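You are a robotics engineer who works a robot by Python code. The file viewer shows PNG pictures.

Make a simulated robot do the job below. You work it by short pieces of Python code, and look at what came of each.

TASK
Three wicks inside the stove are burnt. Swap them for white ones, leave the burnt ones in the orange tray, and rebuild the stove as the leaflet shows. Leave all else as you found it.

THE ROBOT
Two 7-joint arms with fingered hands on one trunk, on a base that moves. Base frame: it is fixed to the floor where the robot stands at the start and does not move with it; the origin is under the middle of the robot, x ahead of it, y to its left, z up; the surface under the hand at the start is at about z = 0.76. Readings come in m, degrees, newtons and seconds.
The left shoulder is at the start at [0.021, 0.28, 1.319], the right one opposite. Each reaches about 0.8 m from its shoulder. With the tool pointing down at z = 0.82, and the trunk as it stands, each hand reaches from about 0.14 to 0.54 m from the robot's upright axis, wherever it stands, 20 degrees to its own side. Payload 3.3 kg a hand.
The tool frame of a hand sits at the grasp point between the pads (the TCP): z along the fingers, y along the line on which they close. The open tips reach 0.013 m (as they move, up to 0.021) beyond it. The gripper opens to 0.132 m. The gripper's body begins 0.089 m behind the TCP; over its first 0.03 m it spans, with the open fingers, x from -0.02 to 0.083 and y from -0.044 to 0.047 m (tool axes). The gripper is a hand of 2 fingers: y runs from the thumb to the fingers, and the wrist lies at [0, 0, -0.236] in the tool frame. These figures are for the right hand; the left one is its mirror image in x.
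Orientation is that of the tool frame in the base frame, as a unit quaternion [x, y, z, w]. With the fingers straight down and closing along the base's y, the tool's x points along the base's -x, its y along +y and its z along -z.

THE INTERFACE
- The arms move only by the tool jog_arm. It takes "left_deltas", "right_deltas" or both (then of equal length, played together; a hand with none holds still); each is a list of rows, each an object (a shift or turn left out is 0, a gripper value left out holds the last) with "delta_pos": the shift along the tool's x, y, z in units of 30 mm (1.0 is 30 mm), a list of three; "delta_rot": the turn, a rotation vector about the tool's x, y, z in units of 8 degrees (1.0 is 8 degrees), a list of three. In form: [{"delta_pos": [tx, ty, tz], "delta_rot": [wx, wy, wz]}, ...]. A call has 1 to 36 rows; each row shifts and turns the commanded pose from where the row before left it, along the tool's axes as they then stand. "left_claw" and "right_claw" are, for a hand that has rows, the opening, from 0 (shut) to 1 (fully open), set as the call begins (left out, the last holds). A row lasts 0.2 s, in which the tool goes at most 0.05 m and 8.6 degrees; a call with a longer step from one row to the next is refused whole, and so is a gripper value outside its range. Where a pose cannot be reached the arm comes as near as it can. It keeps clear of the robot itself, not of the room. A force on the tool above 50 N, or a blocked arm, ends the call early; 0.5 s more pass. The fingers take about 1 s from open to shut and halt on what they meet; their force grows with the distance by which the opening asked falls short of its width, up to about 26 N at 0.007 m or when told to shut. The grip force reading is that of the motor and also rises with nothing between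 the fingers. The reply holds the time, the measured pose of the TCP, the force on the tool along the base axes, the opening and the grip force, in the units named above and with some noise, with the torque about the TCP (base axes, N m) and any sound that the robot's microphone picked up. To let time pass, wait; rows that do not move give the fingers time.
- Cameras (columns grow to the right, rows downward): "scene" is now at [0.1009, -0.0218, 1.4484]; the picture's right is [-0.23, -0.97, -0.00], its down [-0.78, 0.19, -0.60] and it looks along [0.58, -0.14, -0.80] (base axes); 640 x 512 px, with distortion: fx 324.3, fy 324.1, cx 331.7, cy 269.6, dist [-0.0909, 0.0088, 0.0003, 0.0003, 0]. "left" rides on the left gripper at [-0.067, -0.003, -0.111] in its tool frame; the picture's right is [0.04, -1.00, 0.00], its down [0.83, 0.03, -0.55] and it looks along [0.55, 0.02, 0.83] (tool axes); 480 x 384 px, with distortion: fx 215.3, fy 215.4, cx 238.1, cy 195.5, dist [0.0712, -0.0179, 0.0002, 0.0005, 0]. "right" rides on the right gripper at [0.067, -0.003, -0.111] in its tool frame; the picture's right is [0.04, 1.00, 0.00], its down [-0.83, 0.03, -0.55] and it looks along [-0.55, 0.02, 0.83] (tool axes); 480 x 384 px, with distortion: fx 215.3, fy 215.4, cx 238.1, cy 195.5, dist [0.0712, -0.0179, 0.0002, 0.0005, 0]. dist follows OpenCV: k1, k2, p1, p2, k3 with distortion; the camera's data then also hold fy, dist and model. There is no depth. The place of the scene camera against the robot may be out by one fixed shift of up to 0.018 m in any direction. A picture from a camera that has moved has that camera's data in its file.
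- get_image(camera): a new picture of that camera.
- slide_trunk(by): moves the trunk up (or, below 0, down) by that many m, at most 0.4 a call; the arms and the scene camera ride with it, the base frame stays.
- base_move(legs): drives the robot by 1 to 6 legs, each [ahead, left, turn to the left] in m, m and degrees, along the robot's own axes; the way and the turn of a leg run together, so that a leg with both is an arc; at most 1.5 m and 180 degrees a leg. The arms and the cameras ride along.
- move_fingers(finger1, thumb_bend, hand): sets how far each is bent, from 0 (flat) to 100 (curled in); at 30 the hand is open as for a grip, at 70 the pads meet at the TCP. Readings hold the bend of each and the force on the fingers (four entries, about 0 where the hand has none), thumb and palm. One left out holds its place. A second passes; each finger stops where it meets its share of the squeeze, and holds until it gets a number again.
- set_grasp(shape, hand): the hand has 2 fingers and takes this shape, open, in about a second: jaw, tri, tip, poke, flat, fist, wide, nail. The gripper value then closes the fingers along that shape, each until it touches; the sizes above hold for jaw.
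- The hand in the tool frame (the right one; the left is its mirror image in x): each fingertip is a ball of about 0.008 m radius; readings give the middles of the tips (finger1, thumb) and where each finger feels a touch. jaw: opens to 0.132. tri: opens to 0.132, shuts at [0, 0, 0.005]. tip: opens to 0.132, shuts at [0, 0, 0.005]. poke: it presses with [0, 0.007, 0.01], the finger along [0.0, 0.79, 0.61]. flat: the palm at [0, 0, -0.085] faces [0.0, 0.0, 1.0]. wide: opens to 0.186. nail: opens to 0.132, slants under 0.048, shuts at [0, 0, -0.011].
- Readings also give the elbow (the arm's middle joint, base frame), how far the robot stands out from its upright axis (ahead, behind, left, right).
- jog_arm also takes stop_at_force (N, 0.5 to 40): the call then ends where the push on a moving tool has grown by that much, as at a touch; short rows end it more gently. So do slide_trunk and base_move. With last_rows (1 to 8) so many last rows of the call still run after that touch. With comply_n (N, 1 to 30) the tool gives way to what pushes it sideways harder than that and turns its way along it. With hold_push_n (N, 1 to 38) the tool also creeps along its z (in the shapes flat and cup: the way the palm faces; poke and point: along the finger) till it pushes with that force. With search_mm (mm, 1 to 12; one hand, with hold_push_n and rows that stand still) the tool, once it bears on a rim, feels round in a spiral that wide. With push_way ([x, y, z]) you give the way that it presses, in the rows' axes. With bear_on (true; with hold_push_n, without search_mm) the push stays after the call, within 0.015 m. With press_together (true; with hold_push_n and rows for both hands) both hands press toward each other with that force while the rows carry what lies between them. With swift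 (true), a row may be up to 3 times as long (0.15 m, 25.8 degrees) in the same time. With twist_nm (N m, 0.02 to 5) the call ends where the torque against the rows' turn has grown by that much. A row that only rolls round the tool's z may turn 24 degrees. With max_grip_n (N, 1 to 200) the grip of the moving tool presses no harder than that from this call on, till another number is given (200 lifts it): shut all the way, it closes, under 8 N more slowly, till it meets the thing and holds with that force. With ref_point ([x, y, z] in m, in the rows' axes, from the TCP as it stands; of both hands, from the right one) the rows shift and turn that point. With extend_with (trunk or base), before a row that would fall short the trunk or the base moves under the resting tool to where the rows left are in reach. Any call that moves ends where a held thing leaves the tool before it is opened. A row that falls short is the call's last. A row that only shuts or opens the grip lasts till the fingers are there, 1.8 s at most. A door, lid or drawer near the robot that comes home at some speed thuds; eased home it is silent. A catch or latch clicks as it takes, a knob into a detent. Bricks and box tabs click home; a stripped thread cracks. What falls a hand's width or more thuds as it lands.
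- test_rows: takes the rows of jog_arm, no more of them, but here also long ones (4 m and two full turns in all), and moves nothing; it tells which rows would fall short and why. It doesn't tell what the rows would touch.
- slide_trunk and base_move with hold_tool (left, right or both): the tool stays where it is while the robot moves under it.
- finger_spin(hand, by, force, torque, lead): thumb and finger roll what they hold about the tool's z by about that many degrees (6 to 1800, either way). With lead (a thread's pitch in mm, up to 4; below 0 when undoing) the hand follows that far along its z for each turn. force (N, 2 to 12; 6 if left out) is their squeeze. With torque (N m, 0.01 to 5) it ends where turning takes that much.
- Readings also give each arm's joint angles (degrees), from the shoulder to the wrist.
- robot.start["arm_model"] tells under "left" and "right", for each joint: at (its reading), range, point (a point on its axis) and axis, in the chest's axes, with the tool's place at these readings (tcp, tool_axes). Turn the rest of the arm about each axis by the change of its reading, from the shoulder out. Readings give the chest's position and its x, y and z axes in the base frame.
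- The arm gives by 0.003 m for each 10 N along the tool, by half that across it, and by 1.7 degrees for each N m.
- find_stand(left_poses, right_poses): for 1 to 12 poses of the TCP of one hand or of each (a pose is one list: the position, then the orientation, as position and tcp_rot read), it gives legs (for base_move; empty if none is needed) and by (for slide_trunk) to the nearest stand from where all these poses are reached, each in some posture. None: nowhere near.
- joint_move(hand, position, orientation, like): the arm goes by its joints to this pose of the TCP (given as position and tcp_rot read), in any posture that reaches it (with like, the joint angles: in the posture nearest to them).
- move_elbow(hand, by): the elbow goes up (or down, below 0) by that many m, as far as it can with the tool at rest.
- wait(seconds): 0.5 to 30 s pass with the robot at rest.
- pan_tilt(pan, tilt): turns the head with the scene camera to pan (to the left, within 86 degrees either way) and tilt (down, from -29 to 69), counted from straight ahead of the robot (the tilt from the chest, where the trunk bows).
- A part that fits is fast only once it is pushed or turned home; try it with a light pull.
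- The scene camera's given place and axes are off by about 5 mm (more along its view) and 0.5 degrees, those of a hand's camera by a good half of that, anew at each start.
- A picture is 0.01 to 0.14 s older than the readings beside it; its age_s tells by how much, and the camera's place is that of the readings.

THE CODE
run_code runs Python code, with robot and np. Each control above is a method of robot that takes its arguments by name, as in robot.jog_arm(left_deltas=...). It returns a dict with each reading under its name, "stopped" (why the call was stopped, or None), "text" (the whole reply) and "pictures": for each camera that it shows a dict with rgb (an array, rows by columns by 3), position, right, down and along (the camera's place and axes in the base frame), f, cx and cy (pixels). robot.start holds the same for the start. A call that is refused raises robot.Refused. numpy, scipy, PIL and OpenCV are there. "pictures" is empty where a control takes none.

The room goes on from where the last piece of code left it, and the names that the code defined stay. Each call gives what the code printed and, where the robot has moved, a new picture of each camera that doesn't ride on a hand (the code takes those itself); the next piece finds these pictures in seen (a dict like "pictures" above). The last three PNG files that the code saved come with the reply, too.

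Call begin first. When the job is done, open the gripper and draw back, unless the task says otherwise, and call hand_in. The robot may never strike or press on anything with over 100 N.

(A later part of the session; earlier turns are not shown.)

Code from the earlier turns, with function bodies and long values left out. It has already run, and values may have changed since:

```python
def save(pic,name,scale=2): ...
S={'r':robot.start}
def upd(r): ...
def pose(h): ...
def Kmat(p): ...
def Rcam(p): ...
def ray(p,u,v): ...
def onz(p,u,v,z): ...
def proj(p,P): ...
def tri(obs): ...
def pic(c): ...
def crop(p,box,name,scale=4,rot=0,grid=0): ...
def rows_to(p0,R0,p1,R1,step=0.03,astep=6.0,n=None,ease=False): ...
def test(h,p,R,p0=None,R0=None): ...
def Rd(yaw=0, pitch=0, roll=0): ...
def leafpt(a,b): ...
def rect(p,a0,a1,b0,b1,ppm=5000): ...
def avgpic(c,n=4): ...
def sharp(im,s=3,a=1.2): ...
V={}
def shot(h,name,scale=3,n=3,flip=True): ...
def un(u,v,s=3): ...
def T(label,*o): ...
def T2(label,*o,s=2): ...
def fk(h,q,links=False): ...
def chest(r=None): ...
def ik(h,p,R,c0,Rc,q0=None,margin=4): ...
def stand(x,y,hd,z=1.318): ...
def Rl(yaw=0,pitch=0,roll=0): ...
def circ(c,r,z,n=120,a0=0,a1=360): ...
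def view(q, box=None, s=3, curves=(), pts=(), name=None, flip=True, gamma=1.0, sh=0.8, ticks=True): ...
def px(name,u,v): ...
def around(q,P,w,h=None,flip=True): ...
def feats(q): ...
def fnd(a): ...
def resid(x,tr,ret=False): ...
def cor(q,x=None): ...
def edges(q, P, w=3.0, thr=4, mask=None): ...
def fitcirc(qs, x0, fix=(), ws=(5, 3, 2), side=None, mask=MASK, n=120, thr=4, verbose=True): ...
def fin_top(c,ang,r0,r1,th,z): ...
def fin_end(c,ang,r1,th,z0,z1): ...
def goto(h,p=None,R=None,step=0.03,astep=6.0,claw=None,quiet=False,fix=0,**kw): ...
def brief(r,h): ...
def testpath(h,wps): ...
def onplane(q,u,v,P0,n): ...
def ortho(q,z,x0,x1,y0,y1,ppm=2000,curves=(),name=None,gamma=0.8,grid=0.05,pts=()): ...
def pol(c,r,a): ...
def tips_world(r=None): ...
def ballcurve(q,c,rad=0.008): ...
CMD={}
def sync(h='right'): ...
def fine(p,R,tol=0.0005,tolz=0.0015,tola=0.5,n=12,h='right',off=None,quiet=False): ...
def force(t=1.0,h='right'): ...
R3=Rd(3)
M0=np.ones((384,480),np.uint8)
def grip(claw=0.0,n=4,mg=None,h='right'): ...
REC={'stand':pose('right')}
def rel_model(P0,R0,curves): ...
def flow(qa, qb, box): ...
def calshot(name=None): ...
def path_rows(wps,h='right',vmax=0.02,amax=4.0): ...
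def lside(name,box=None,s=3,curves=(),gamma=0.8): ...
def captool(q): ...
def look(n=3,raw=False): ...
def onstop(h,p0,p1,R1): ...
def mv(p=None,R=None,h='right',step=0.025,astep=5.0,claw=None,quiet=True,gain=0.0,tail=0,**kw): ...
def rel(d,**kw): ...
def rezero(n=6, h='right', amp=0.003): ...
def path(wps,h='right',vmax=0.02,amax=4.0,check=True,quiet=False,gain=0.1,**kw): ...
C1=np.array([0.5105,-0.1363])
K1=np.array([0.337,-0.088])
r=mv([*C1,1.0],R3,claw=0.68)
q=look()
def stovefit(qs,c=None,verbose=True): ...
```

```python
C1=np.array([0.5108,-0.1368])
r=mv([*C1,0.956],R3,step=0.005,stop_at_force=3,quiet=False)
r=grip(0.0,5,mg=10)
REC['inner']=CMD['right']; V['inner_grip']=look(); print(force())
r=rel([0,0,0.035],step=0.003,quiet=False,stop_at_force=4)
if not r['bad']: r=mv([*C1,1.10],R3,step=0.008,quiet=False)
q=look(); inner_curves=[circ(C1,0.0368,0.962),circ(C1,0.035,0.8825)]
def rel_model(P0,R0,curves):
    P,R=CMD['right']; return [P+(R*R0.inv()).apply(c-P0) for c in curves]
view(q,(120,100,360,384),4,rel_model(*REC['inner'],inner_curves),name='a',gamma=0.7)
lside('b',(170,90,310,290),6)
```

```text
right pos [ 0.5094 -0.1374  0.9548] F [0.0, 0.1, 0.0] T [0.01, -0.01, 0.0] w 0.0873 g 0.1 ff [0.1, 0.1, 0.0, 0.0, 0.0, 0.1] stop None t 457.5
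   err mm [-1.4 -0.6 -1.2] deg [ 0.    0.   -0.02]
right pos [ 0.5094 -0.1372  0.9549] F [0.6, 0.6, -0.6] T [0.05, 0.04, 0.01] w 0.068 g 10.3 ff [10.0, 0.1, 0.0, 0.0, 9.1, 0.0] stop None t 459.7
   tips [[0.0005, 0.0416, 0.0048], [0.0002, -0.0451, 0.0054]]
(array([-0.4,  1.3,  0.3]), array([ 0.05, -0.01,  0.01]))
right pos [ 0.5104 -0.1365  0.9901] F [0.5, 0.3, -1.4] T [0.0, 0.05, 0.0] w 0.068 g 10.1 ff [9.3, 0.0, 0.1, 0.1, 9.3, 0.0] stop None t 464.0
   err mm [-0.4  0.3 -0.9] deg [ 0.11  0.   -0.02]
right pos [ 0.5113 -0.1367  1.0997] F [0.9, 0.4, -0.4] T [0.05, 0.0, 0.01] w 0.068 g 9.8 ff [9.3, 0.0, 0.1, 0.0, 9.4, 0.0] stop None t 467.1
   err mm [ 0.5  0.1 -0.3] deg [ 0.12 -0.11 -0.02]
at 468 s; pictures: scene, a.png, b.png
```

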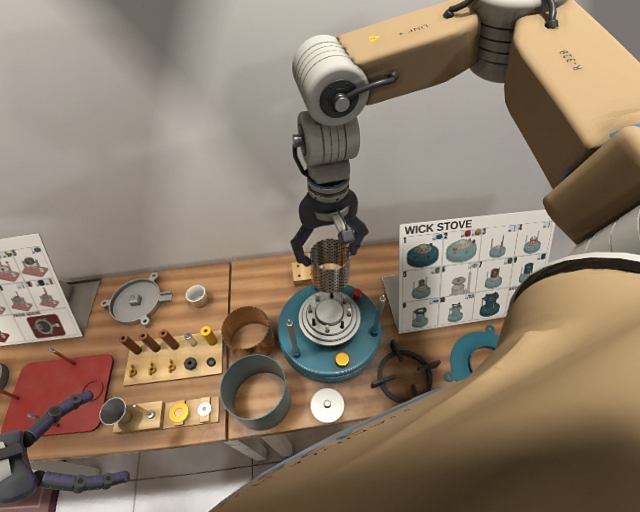

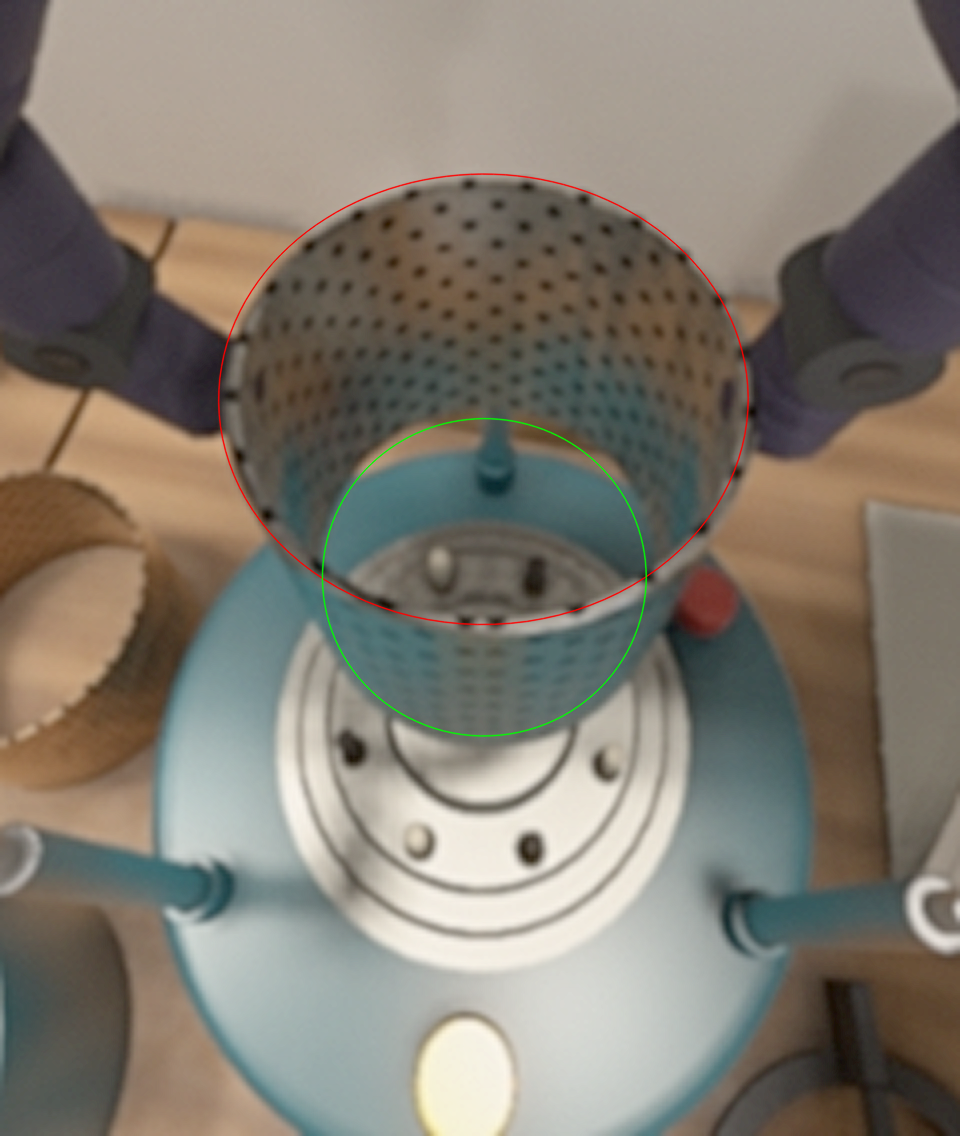

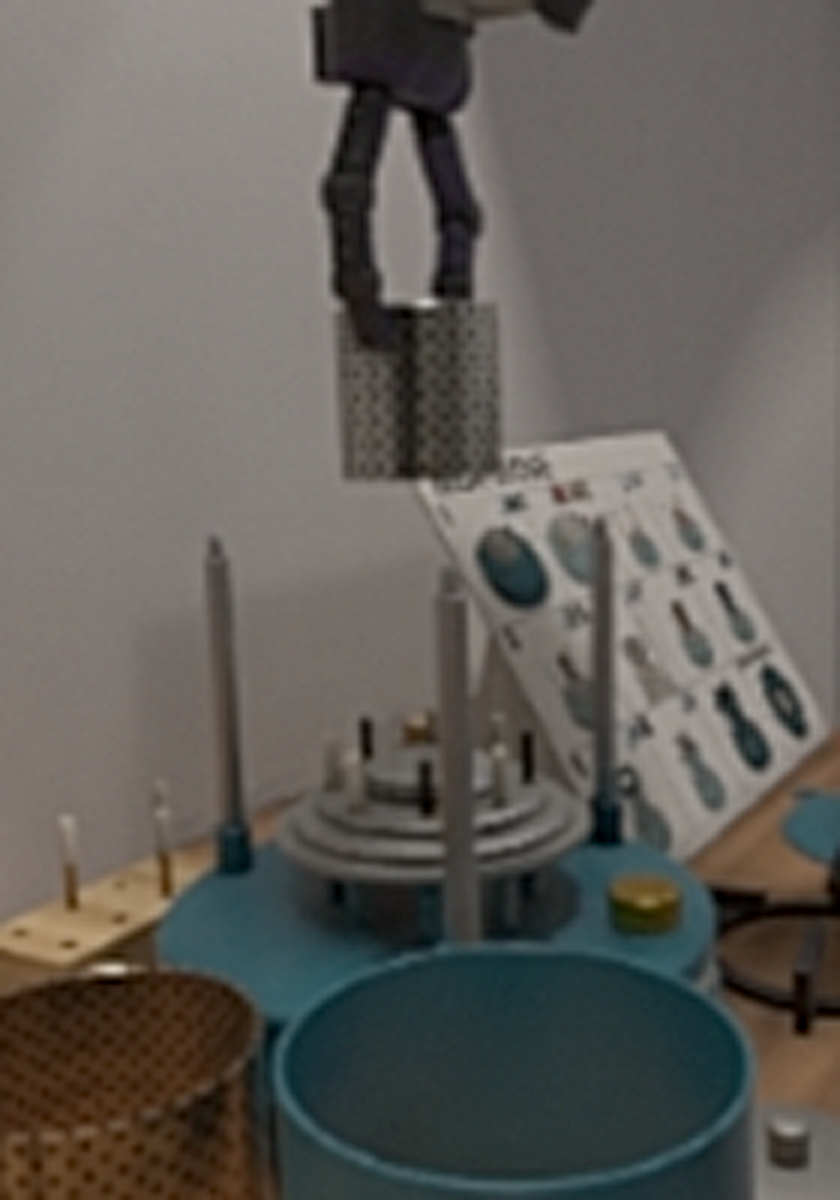

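```python
PB=np.array([0.3236,-0.5107])
r=path([([0.47,-0.33,1.10],R3),([0.42,-0.38,1.0],R3),([0.37,-0.45,0.92],Rd(-10)),([*PB,0.89],Rd(-20)),([*PB,0.865],Rd(-20))],vmax=0.025)
if not r['bad']:
    q=look(); view(q,None,3,rel_model(*REC['inner'],inner_curves)+[circ(PB,0.0998,0.7626),circ(PB,0.052,0.7755)],name='a',gamma=0.7)
```

```text
right pos [ 0.3228 -0.5113  0.8648] F [0.2, -0.4, -0.6] T [0.01, -0.04, 0.0] w 0.0681 g 10.7 ff [9.1, 0.1, 0.0, 0.0, 9.0, 0.0] stop None t 473.7
   err mm [-0.8 -0.6 -0.2] deg [-0.02 -0.11  0.08]
at 474 s; pictures: scene, a.png
```

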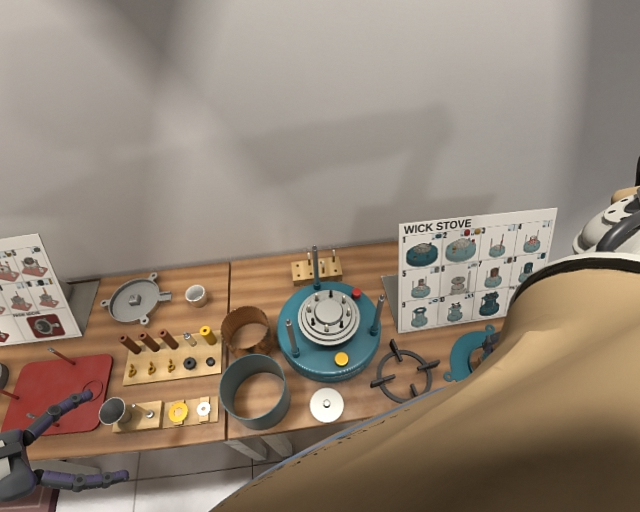

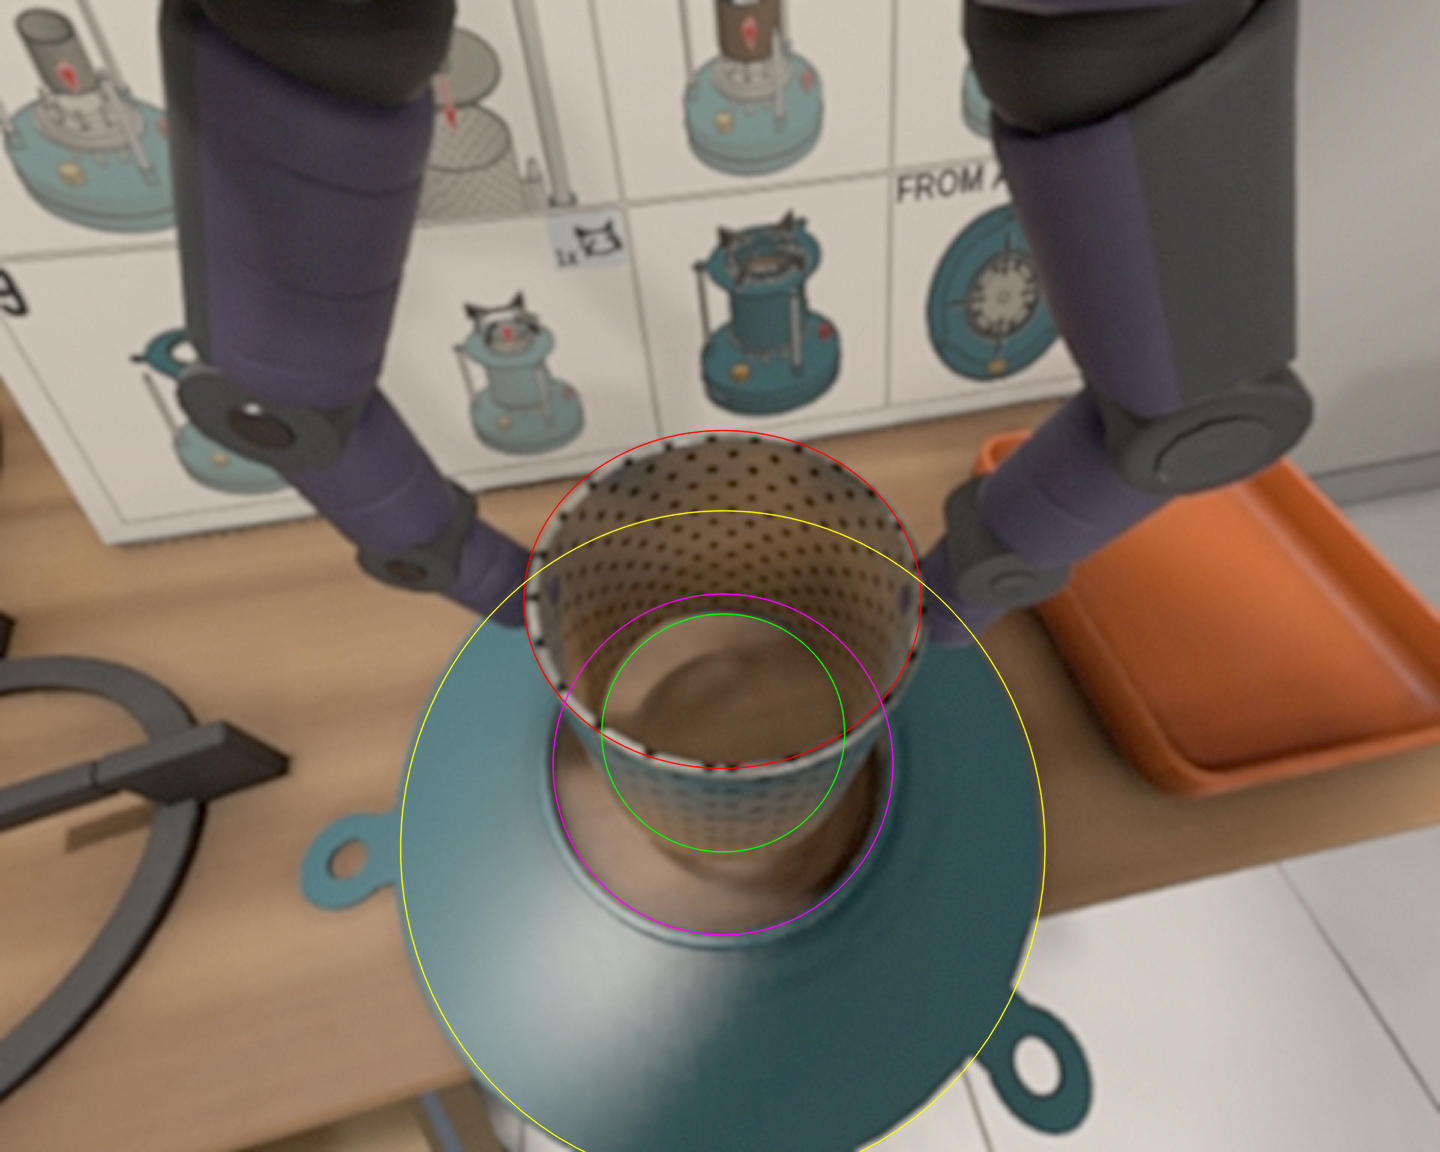

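```python
R20=Rd(-20)
r=mv([*PB,0.845],R20,step=0.004,stop_at_force=3)
if not r['stopped']: r=mv([*PB,0.825],R20,step=0.001,stop_at_force=2.5,quiet=False)
REC['innerB']=CMD['right']; print(REC['innerB'][0])
if r['stopped']:
    r=grip(0.68,4)
    r=rel([0,0,0.05],step=0.008,quiet=False)
    q=look(); V['innerB']=q; ib=fitcirc([q],(*PB,REC['innerB'][0][2]+0.005,0.0365),fix=(2,3),side=('near',180),mask=M0,ws=(1.5,1.2))
    r=path([([0.33,-0.58,0.92],R20),([0.33,-0.68,0.88],R20)],vmax=0.025)
    q=look(); V['tray']=q; view(q,None,2,name='a',gamma=0.8)
    ortho(q,0.765,0.2,0.5,-0.85,-0.5,3000,name='b',grid=0.02)
    print(S['r']['right_joint angles'])
```

```text
right pos [ 0.3228 -0.5104  0.8303] F [0.5, -0.1, 0.0] T [-0.01, 0.0, 0.01] w 0.068 g 10.0 ff [9.6, 0.0, 0.1, 0.0, 9.4, 0.0] stop stopped in row 17 (right hand): the force on the tool changed by as much as was asked; the commanded pose now lies on the row's line, as far along as the tool got t 479.6
   >> stopped in row 17 (right hand): the force on the tool changed by as much as was asked; the commanded pose now lies on the row's line, as far along as the tool got
   err mm [-0.8  0.3  5.3] deg [-0.02 -0.11  0.08]
[ 0.3236 -0.5107  0.8303]
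right pos [ 0.3228 -0.5105  0.8302] F [-0.6, -0.6, -0.4] T [0.01, 0.01, -0.01] w 0.0892 g 0.1 ff [0.0, 0.1, 0.0, 0.0, 0.1, 0.0] stop None t 481.3
   tips [[0.0007, 0.0528, 0.0054], [-0.001, -0.0529, 0.005]]
right pos [ 0.3237 -0.5105  0.8796] F [-1.0, -0.6, 0.7] T [0.03, -0.03, 0.01] w 0.0892 g 0.0 ff [0.0, 0.1, 0.0, 0.1, 0.1, 0.0] stop None t 483.1
   err mm [ 0.1  0.2 -0.7] deg [-0.04 -0.23  0.08]
circle [ 0.324  -0.5104  0.8353  0.0365] n 90 med 0.26
right pos [ 0.3283 -0.68    0.878 ] F [0.3, -0.4, -1.1] T [0.01, 0.01, -0.03] w 0.0892 g 0.0 ff [0.0, 0.0, 0.1, 0.0, 0.1, 0.1] stop None t 486.2
   err mm [-1.7  0.  -2. ] deg [ 0.09 -0.13  0.08]
[10.6, 80.1, -120.6, 54.1, 21.7, 23.7, 58.4]
at 487 s; pictures: scene, a.png, b.png
```

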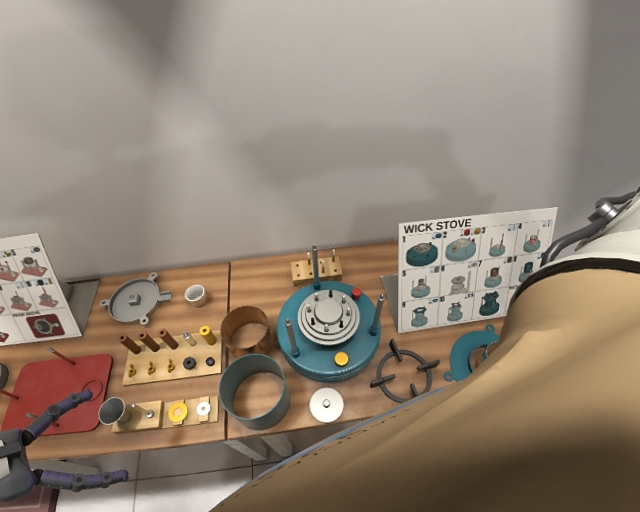

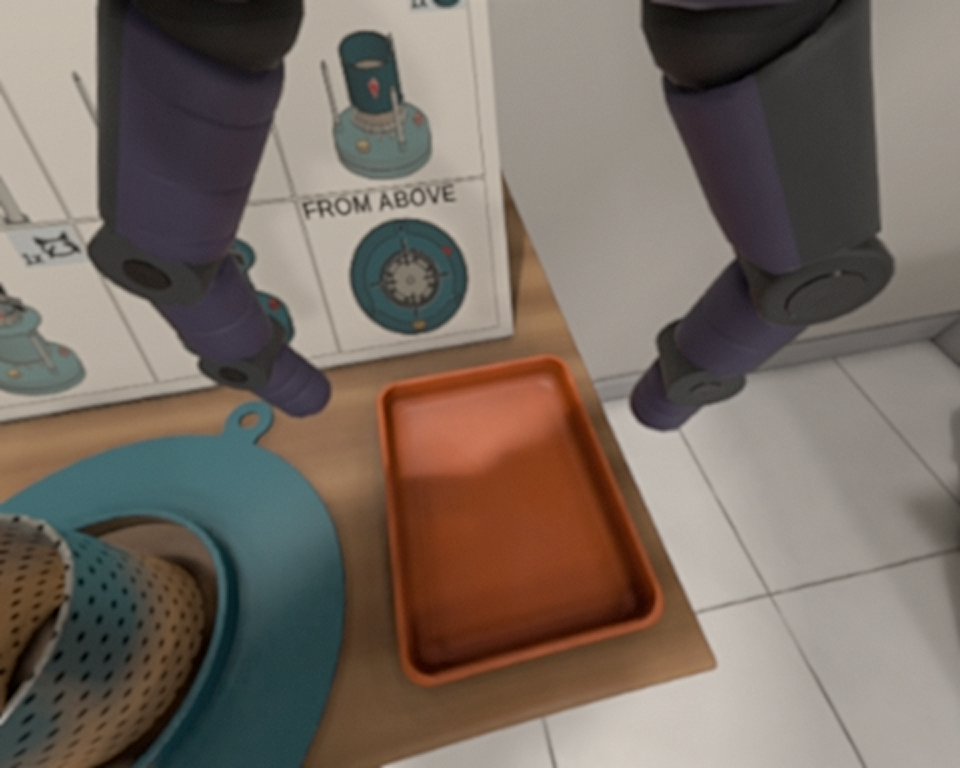

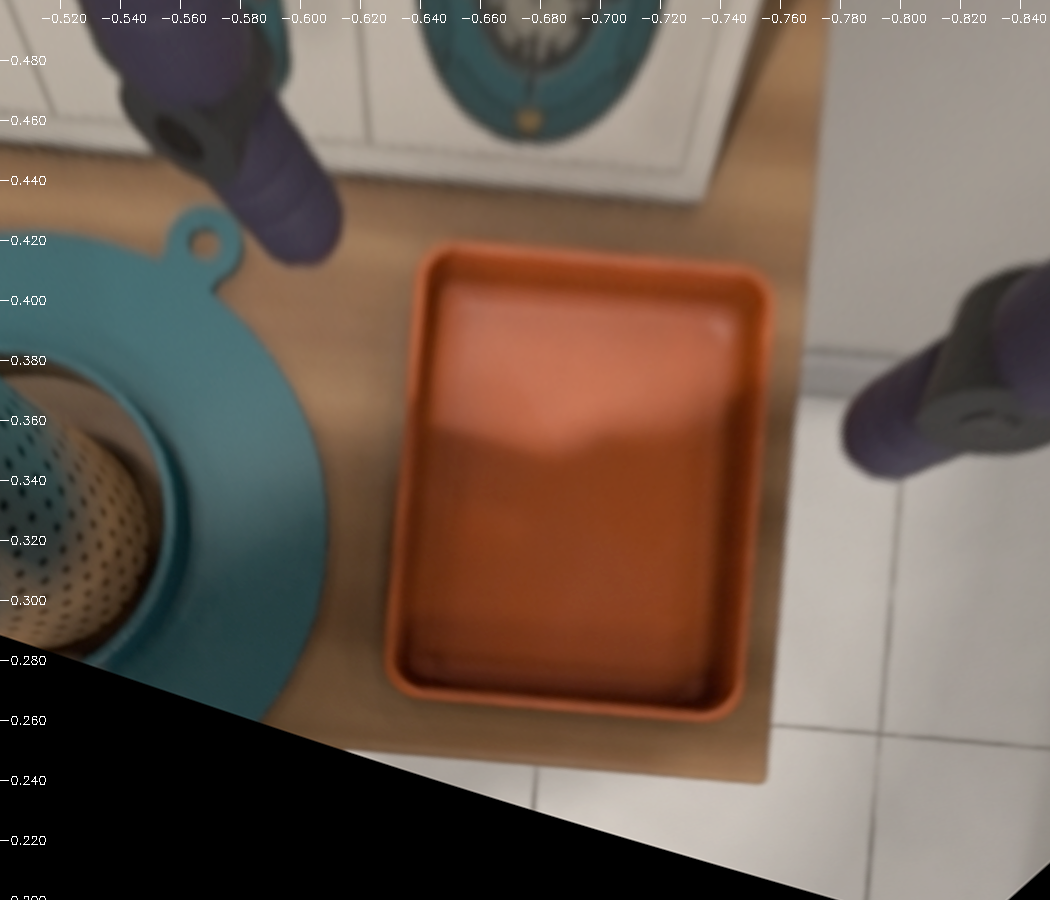

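```python
r=path([([0.33,-0.58,0.92],R20),([0.37,-0.45,0.95],Rd(-10)),([0.43,-0.37,1.04],R3),([0.47,-0.28,1.06],R3),([*C1,1.06],R3)],vmax=0.035)
r=grip(0.5,2)
r=mv([*C1,0.97],R3,step=0.02); rezero(6)
WK=[]
for P_,yaw,pit in [((0.5108,-0.1368,0.95),3,0),((0.5108,-0.1368,0.95),-57,0),((0.5108,-0.1368,0.95),63,0),((0.49,-0.137,0.96),3,25)]:
    r=path([(P_,Rd(yaw,pit))],vmax=0.02,amax=7,quiet=True,gain=0); WK.append(look()); stovefit([WK[-1]])
for nm,q in zip('abc',[WK[0],WK[2],WK[3]]): view(q,around(q,[*C1,0.89],200,160),6,name=nm,gamma=0.8)
```

```text
right pos [ 0.512  -0.137   1.0591] F [-0.2, 0.4, 0.6] T [-0.01, -0.03, -0.02] w 0.0892 g 0.1 ff [0.0, 0.0, 0.1, 0.0, 0.1, 0.0] stop None t 492.3
   err mm [ 1.2 -0.2 -0.9] deg [-0.    0.11 -0.14]
right pos [ 0.5115 -0.1392  1.0596] F [0.5, 0.5, -0.6] T [0.03, -0.01, 0.01] w 0.0654 g 0.2 ff [0.0, 0.1, 0.0, 0.0, 0.1, 0.0] stop None t 493.9
   tips [[0.0004, 0.041, 0.0049], [0.0, -0.0414, 0.0051]]
rezero [ 0.6  -1.48 -0.35] [-0.    0.04  0.25]
circle [ 0.5108 -0.137   0.8685  0.0748] n 111 med 0.23
circle [ 0.5111 -0.1377  0.8685  0.0748] n 110 med 0.2
circle [ 0.51   -0.1365  0.8685  0.0748] n 112 med 0.23
circle [ 0.5108 -0.137   0.8685  0.0748] n 104 med 0.44
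at 513 s; pictures: scene, a.png, b.png, c.png
```

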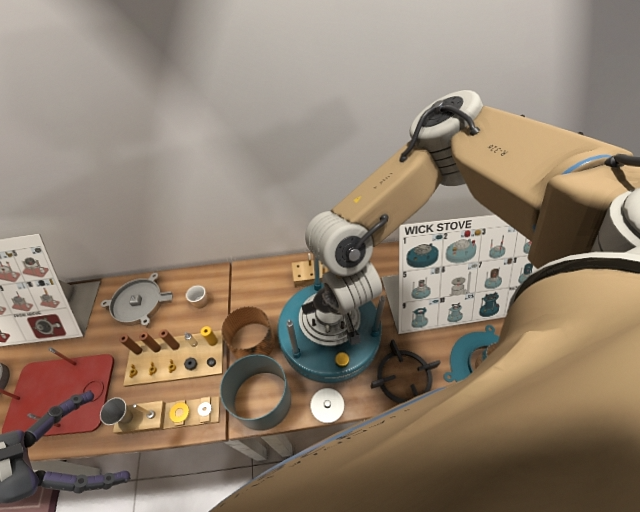

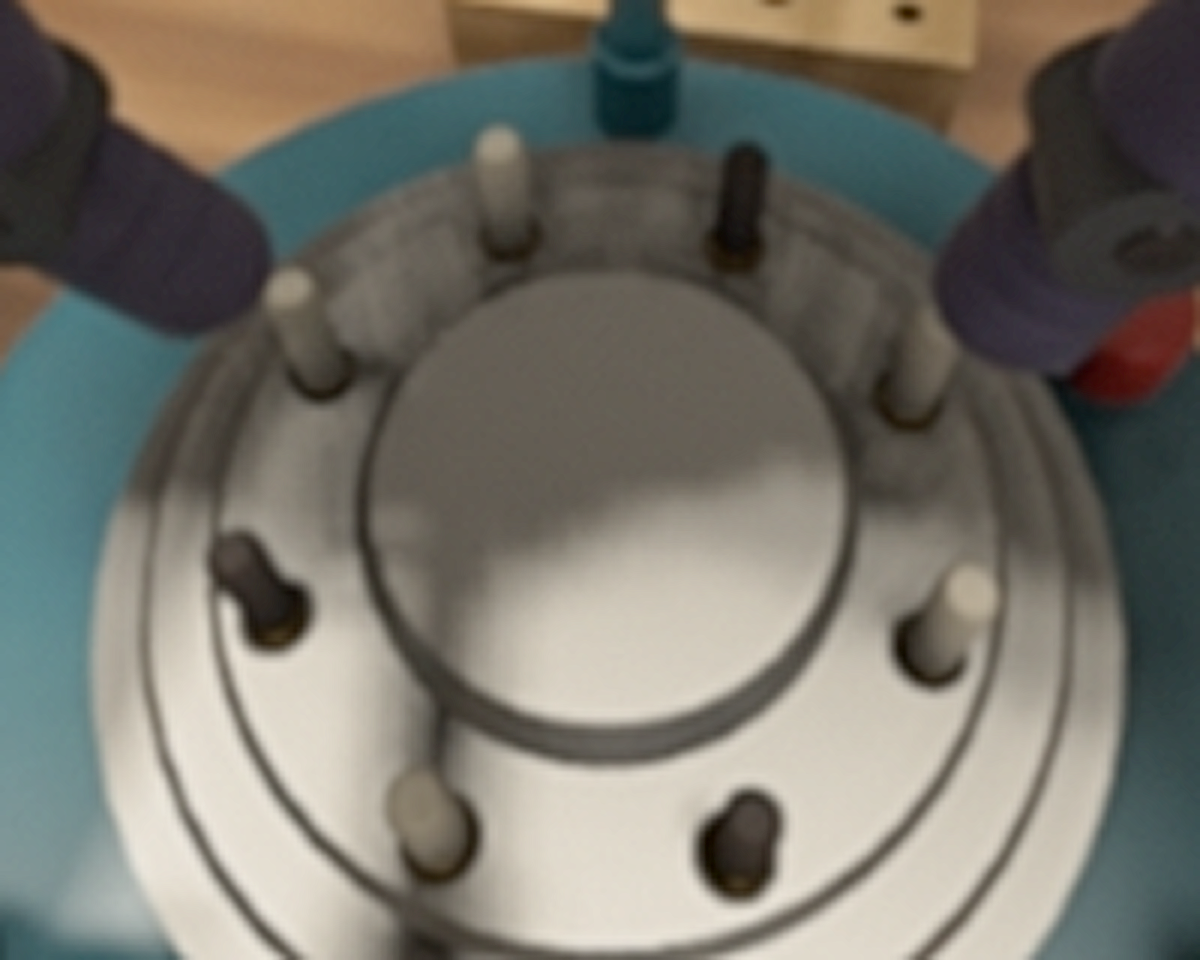

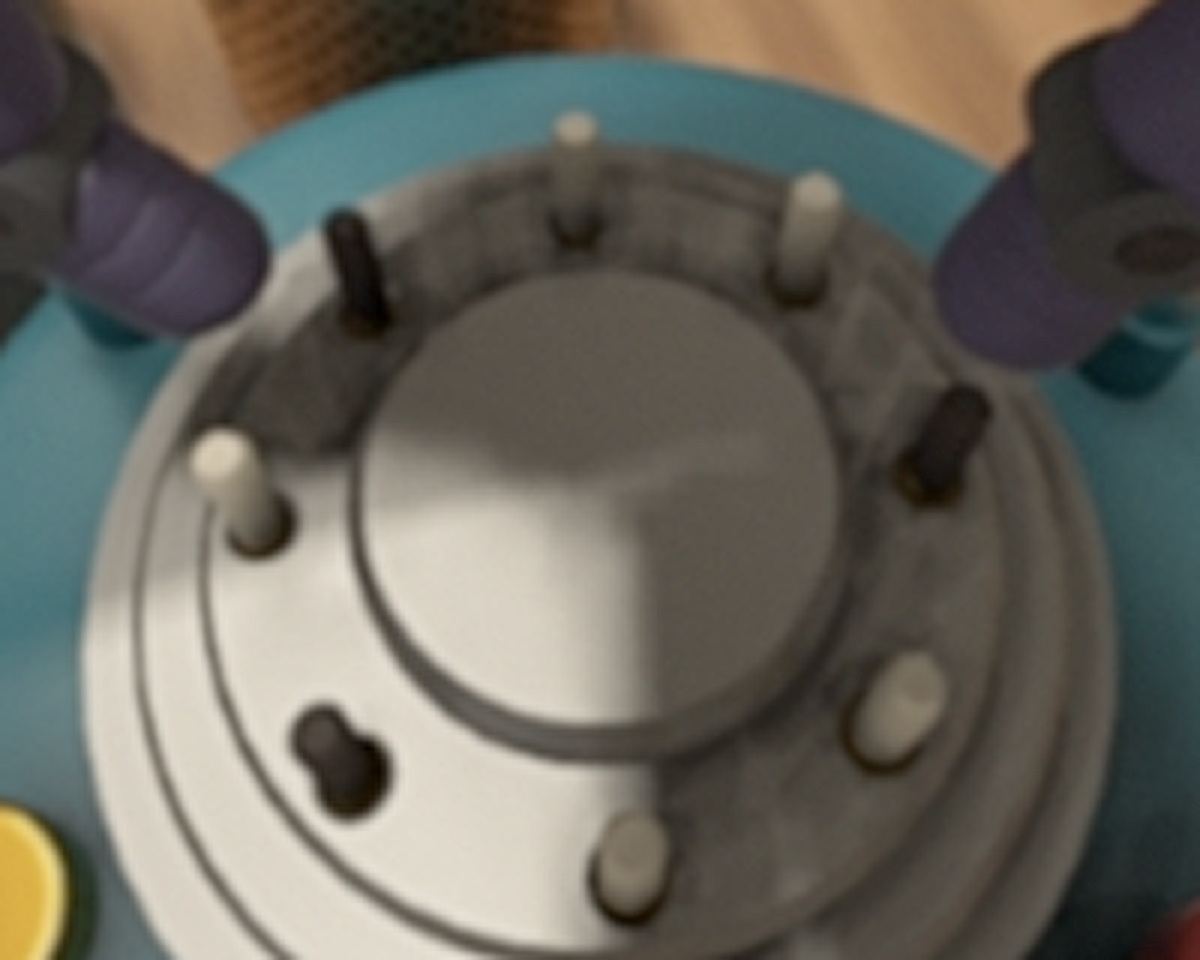

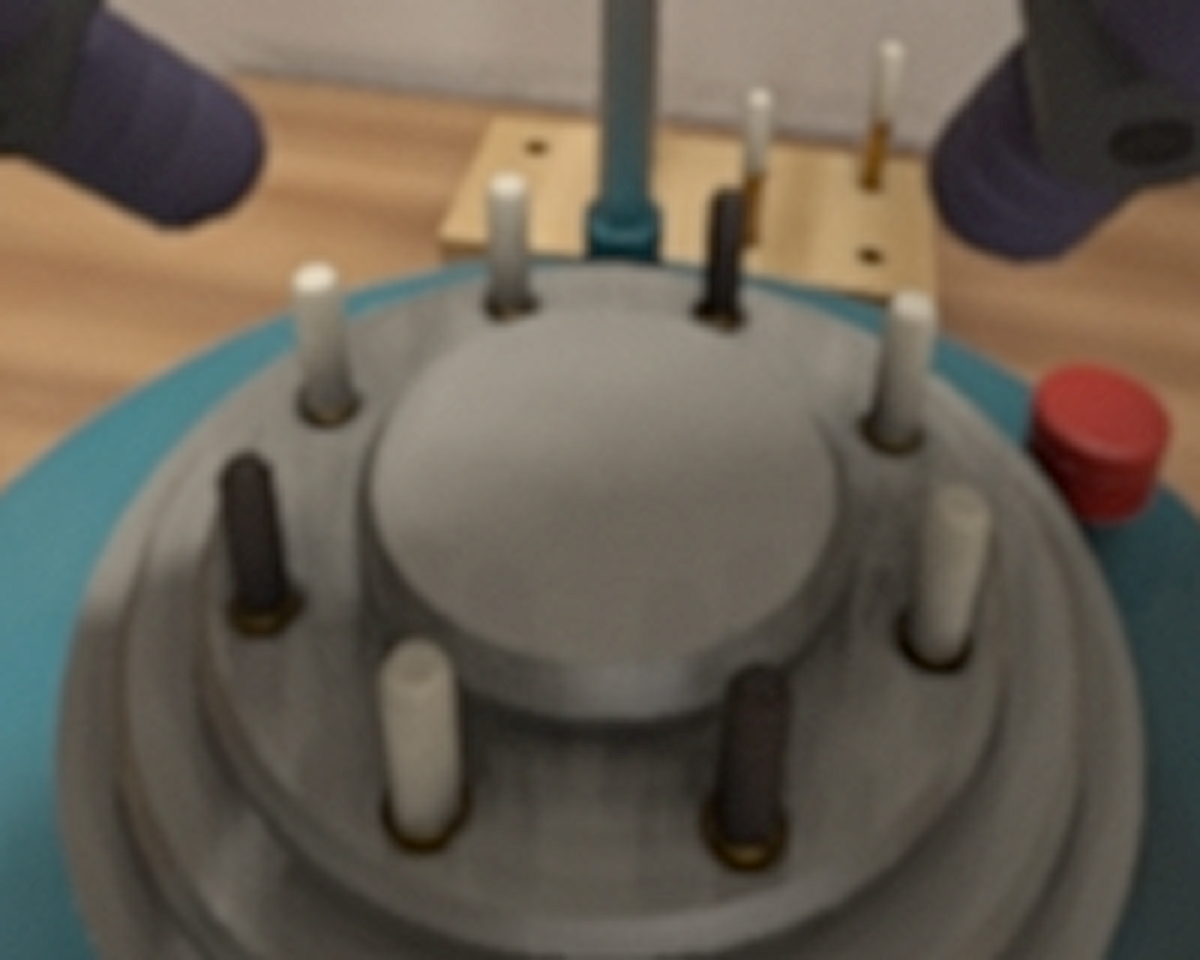

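```python
def TT(label,*o):
    X,e=tri([px(n,u,v) for n,u,v in o]); d=X[:2]-C1; print(label,X,np.round(np.array(e)*1000,1),'r %.4f a %.1f'%(np.linalg.norm(d),np.degrees(np.arctan2(d[1],d[0])))); return X
TT('W1 top',('a',235,555),('b',343,224),('c',245,466))
TT('W2 top',('a',753,813),('b',320,732),('c',759,682))
TT('W3 top',('a',748,158),('b',968,402),('c',728,196))
TT('w160 top',('a',422,797),('b',218,455),('c',418,662))
TT('w-110 top',('a',972,592),('b',638,843),('c',963,503))
TT('w70 top',('a',290,288),('b',576,128),('c',316,277))
TT('w25 top',('a',497,142),('b',816,190),('c',508,183))
TT('W1 hole',('a',275,614),('b',364,313),('c',264,607))
TT('W2 hole',('a',738,853),('b',352,778),('c',745,833))
TT('W3 hole',('a',737,248),('b',931,475),('c',719,314))
TT('h160',('a',440,838),('b',260,523),('c',426,817))
TT('h-110',('a',932,651),('b',629,880),('c',937,641))
boss=fitcirc(WK,(*C1,0.893,0.031),mask=None,ws=(4,3,2))
st2=fitcirc(WK,(*C1,0.8813,0.054),mask=None,ws=(3,2),side=('near',120))
fl=fitcirc(WK,(*C1,0.8685,0.0748),mask=None,ws=(3,2),side=('near',120))
for nm,q in zip('a',[WK[3]]): view(q,around(q,[*C1,0.89],200,160),6,[circ(c,c[3],c[2]) for c in (boss,st2,fl)]+[circ(pol(C1,0.044,25.5+45*k),0.005,0.884) for k in range(8)],name=nm,gamma=0.8)
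```

```text
W1 top [ 0.4903 -0.0956  0.911 ] [0.2 0.  0.2] r 0.0460 a 116.4
W2 top [ 0.4686 -0.1564  0.9107] [0.4 0.4 0.1] r 0.0465 a -155.1
W3 top [ 0.553  -0.1527  0.9106] [0.2 0.1 0.2] r 0.0451 a -20.6
w160 top [ 0.4667 -0.1217  0.9116] [0.5 0.2 0.3] r 0.0466 a 161.1
w-110 top [ 0.4946 -0.1804  0.9105] [0.2 0.2 0.1] r 0.0465 a -110.4
w70 top [ 0.5257 -0.0937  0.911 ] [0.1 0.  0. ] r 0.0456 a 70.9
w25 top [ 0.5516 -0.1174  0.9113] [0.2 0.1 0. ] r 0.0451 a 25.5
W1 hole [ 0.4899 -0.0952  0.8865] [0.8 0.5 0.3] r 0.0465 a 116.7
W2 hole [ 0.468  -0.1566  0.8859] [0.6 0.4 0.4] r 0.0471 a -155.2
W3 hole [ 0.5534 -0.1529  0.8861] [0.5 0.3 0.3] r 0.0456 a -20.6
h160 [ 0.4663 -0.121   0.8858] [0.6 0.6 0.6] r 0.0472 a 160.4
h-110 [ 0.494  -0.1807  0.8865] [0.2 0.2 0.3] r 0.0470 a -110.9
circle [ 0.5099 -0.137   0.8964  0.0312] n 457 med 0.26
circle [ 0.5105 -0.137   0.8811  0.0552] n 422 med 0.46
circle [ 0.5102 -0.1371  0.8706  0.0741] n 444 med 0.32
at 513 s; pictures: a.png
```

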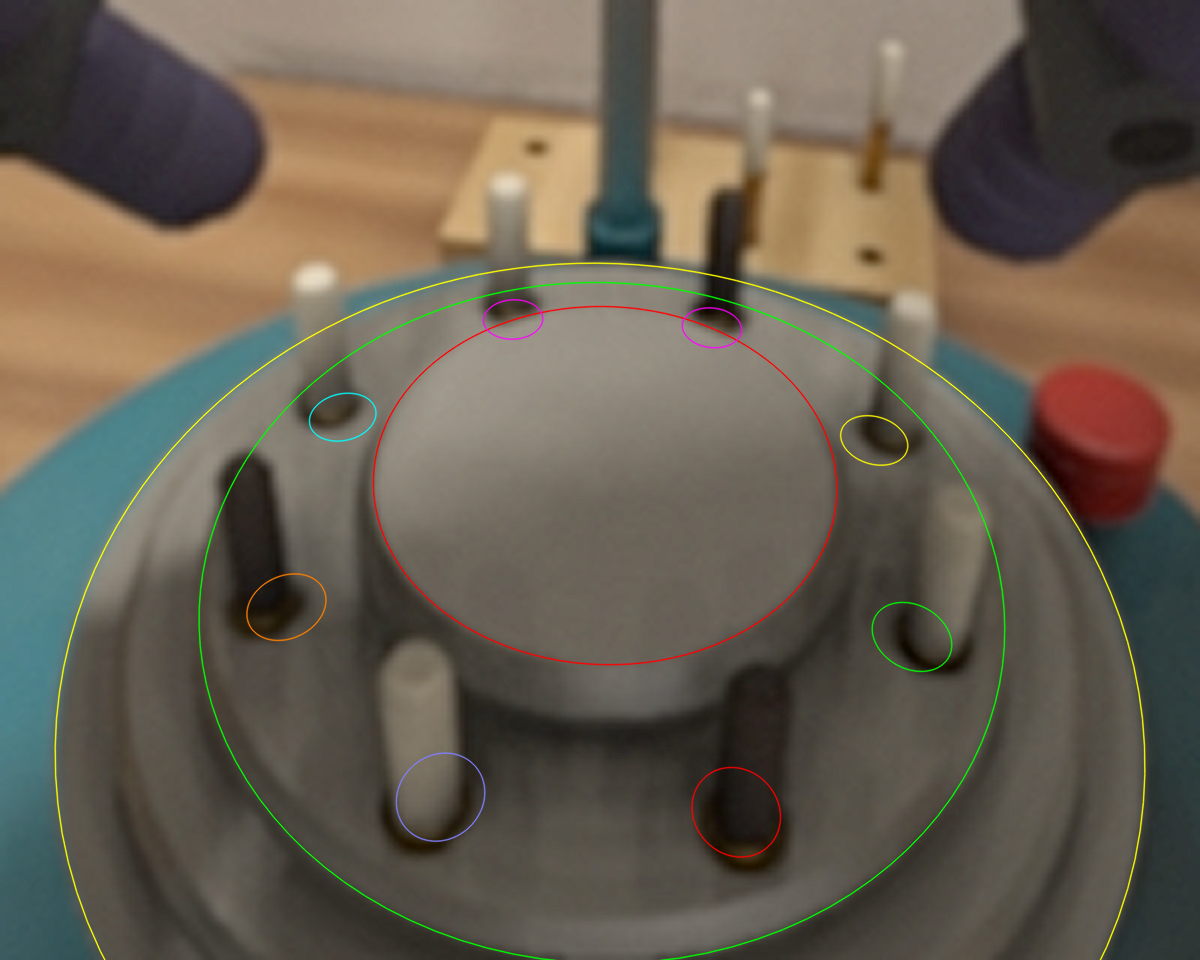

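```python
C1=np.array([0.5101,-0.1370])
BOX={'fing':([-0.018,-0.064,-0.09],[0.018,0.064,-0.02]),'body':([-0.033,-0.048,-0.14],[0.026,0.048,-0.085]),'wrist':([-0.045,-0.045,-0.3],[0.045,0.045,-0.14]),'cam':([0,-0.02,-0.145],[0.086,0.016,-0.089])}
def clear(P,R):
    out={}
    for nm,a in (('B',3),('L',123),('R',-117)):
        c=pol(C1,0.1115,a); pts=np.c_[np.tile(c,(30,1)),np.linspace(0.85,1.006,30)]; l=R.inv().apply(pts-np.array(P))
        best=min((np.linalg.norm(np.maximum(0,np.maximum(np.array(lo)-l,l-np.array(hi))),axis=1).min()-0.006,k) for k,(lo,hi) in BOX.items())
        out[nm]=(round(best[0]*1000),best[1])
    return out
WA={1:(115.3,0),2:(205.3,-45),3:(-19.7,50)}
for k,(a,yaw) in WA.items(): print(k,clear([*pol(C1,0.046,a),0.91],Rd(yaw)))
def wickcurves(c=None,zt=0.911):
    c=C1 if c is None else c
    return [circ(pol(c,0.046,25.3+45*k),0.005,0.886,30) for k in range(8)]
def approach_wick(k):
    global C1
    a,yaw=WA[k]; R=Rd(yaw)
    r=path([([*C1,0.97],R)],vmax=0.02,amax=6,quiet=True,gain=0)
    r=mv([*pol(C1,0.046,a),0.945],R,claw=0.15,step=0.015)
    q=look(); c=stovefit([q]); return q,c
q,c=approach_wick(1)
Wp=pol(C1,0.046,115.3)
view(q,around(q,[*Wp,0.90],160,120),8,wickcurves()+[circ(Wp,0.003,0.911,30)],name='a',gamma=0.7)
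```

```text
1 {'B': (91, 'wrist'), 'L': (10, 'body'), 'R': (72, 'fing')}
2 {'B': (89, 'fing'), 'L': (45, 'cam'), 'R': (16, 'body')}
3 {'B': (21, 'body'), 'L': (80, 'fing'), 'R': (33, 'cam')}
circle [ 0.5108 -0.1372  0.8685  0.0748] n 111 med 0.28
at 517 s; pictures: scene, a.png
```

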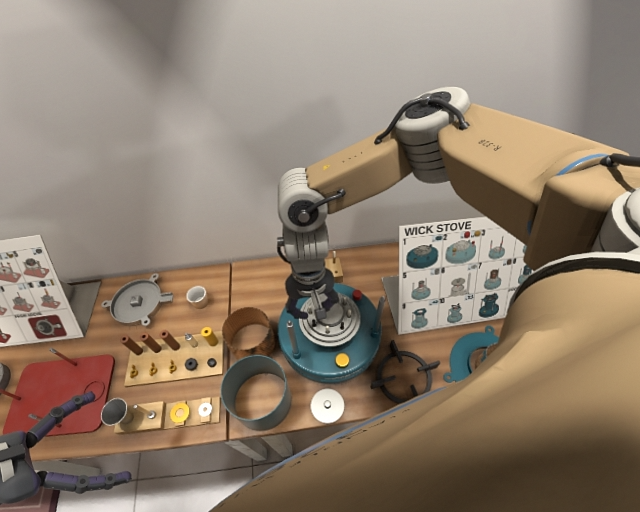

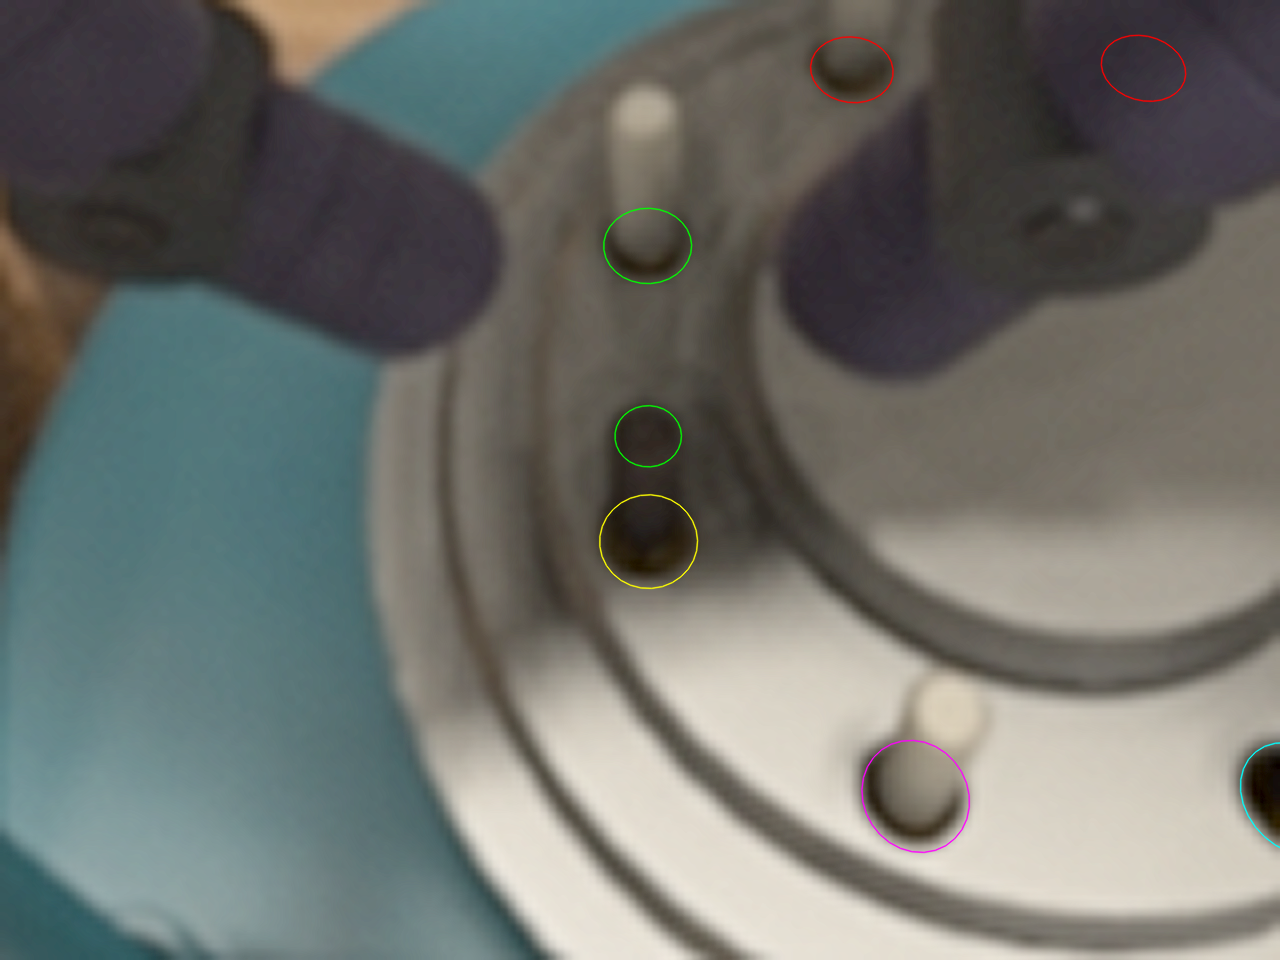

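```python
Wp=pol(C1,0.046,115.3)+[0.0003,0]
r=mv([*Wp,0.92],Rd(0),step=0.005,stop_at_force=2.5)
if not r['bad']: r=mv([*Wp,0.9105],Rd(0),step=0.002,stop_at_force=2,quiet=False)
q=look()
view(q,(170,140,310,250),9,[circ(Wp,0.0045,0.886,30),circ(Wp,0.003,0.911,30)]+[ballcurve(q,CMD['right'][0]+CMD['right'][1].apply([0,s_*0.018,0.005])) for s_ in (1,-1)],name='a',gamma=0.55)
lside('b',(170,130,310,290),7)
```

```text
right pos [ 0.4918 -0.0943  0.9092] F [0.3, -1.0, -0.2] T [-0.01, 0.0, 0.03] w 0.0192 g 0.1 ff [0.1, 0.0, 0.0, 0.1, 0.0, 0.0] stop None t 519.9
   err mm [ 1.1  1.1 -1.3] deg [ 0.   -0.11  0.34]
at 520 s; pictures: scene, a.png, b.png
```

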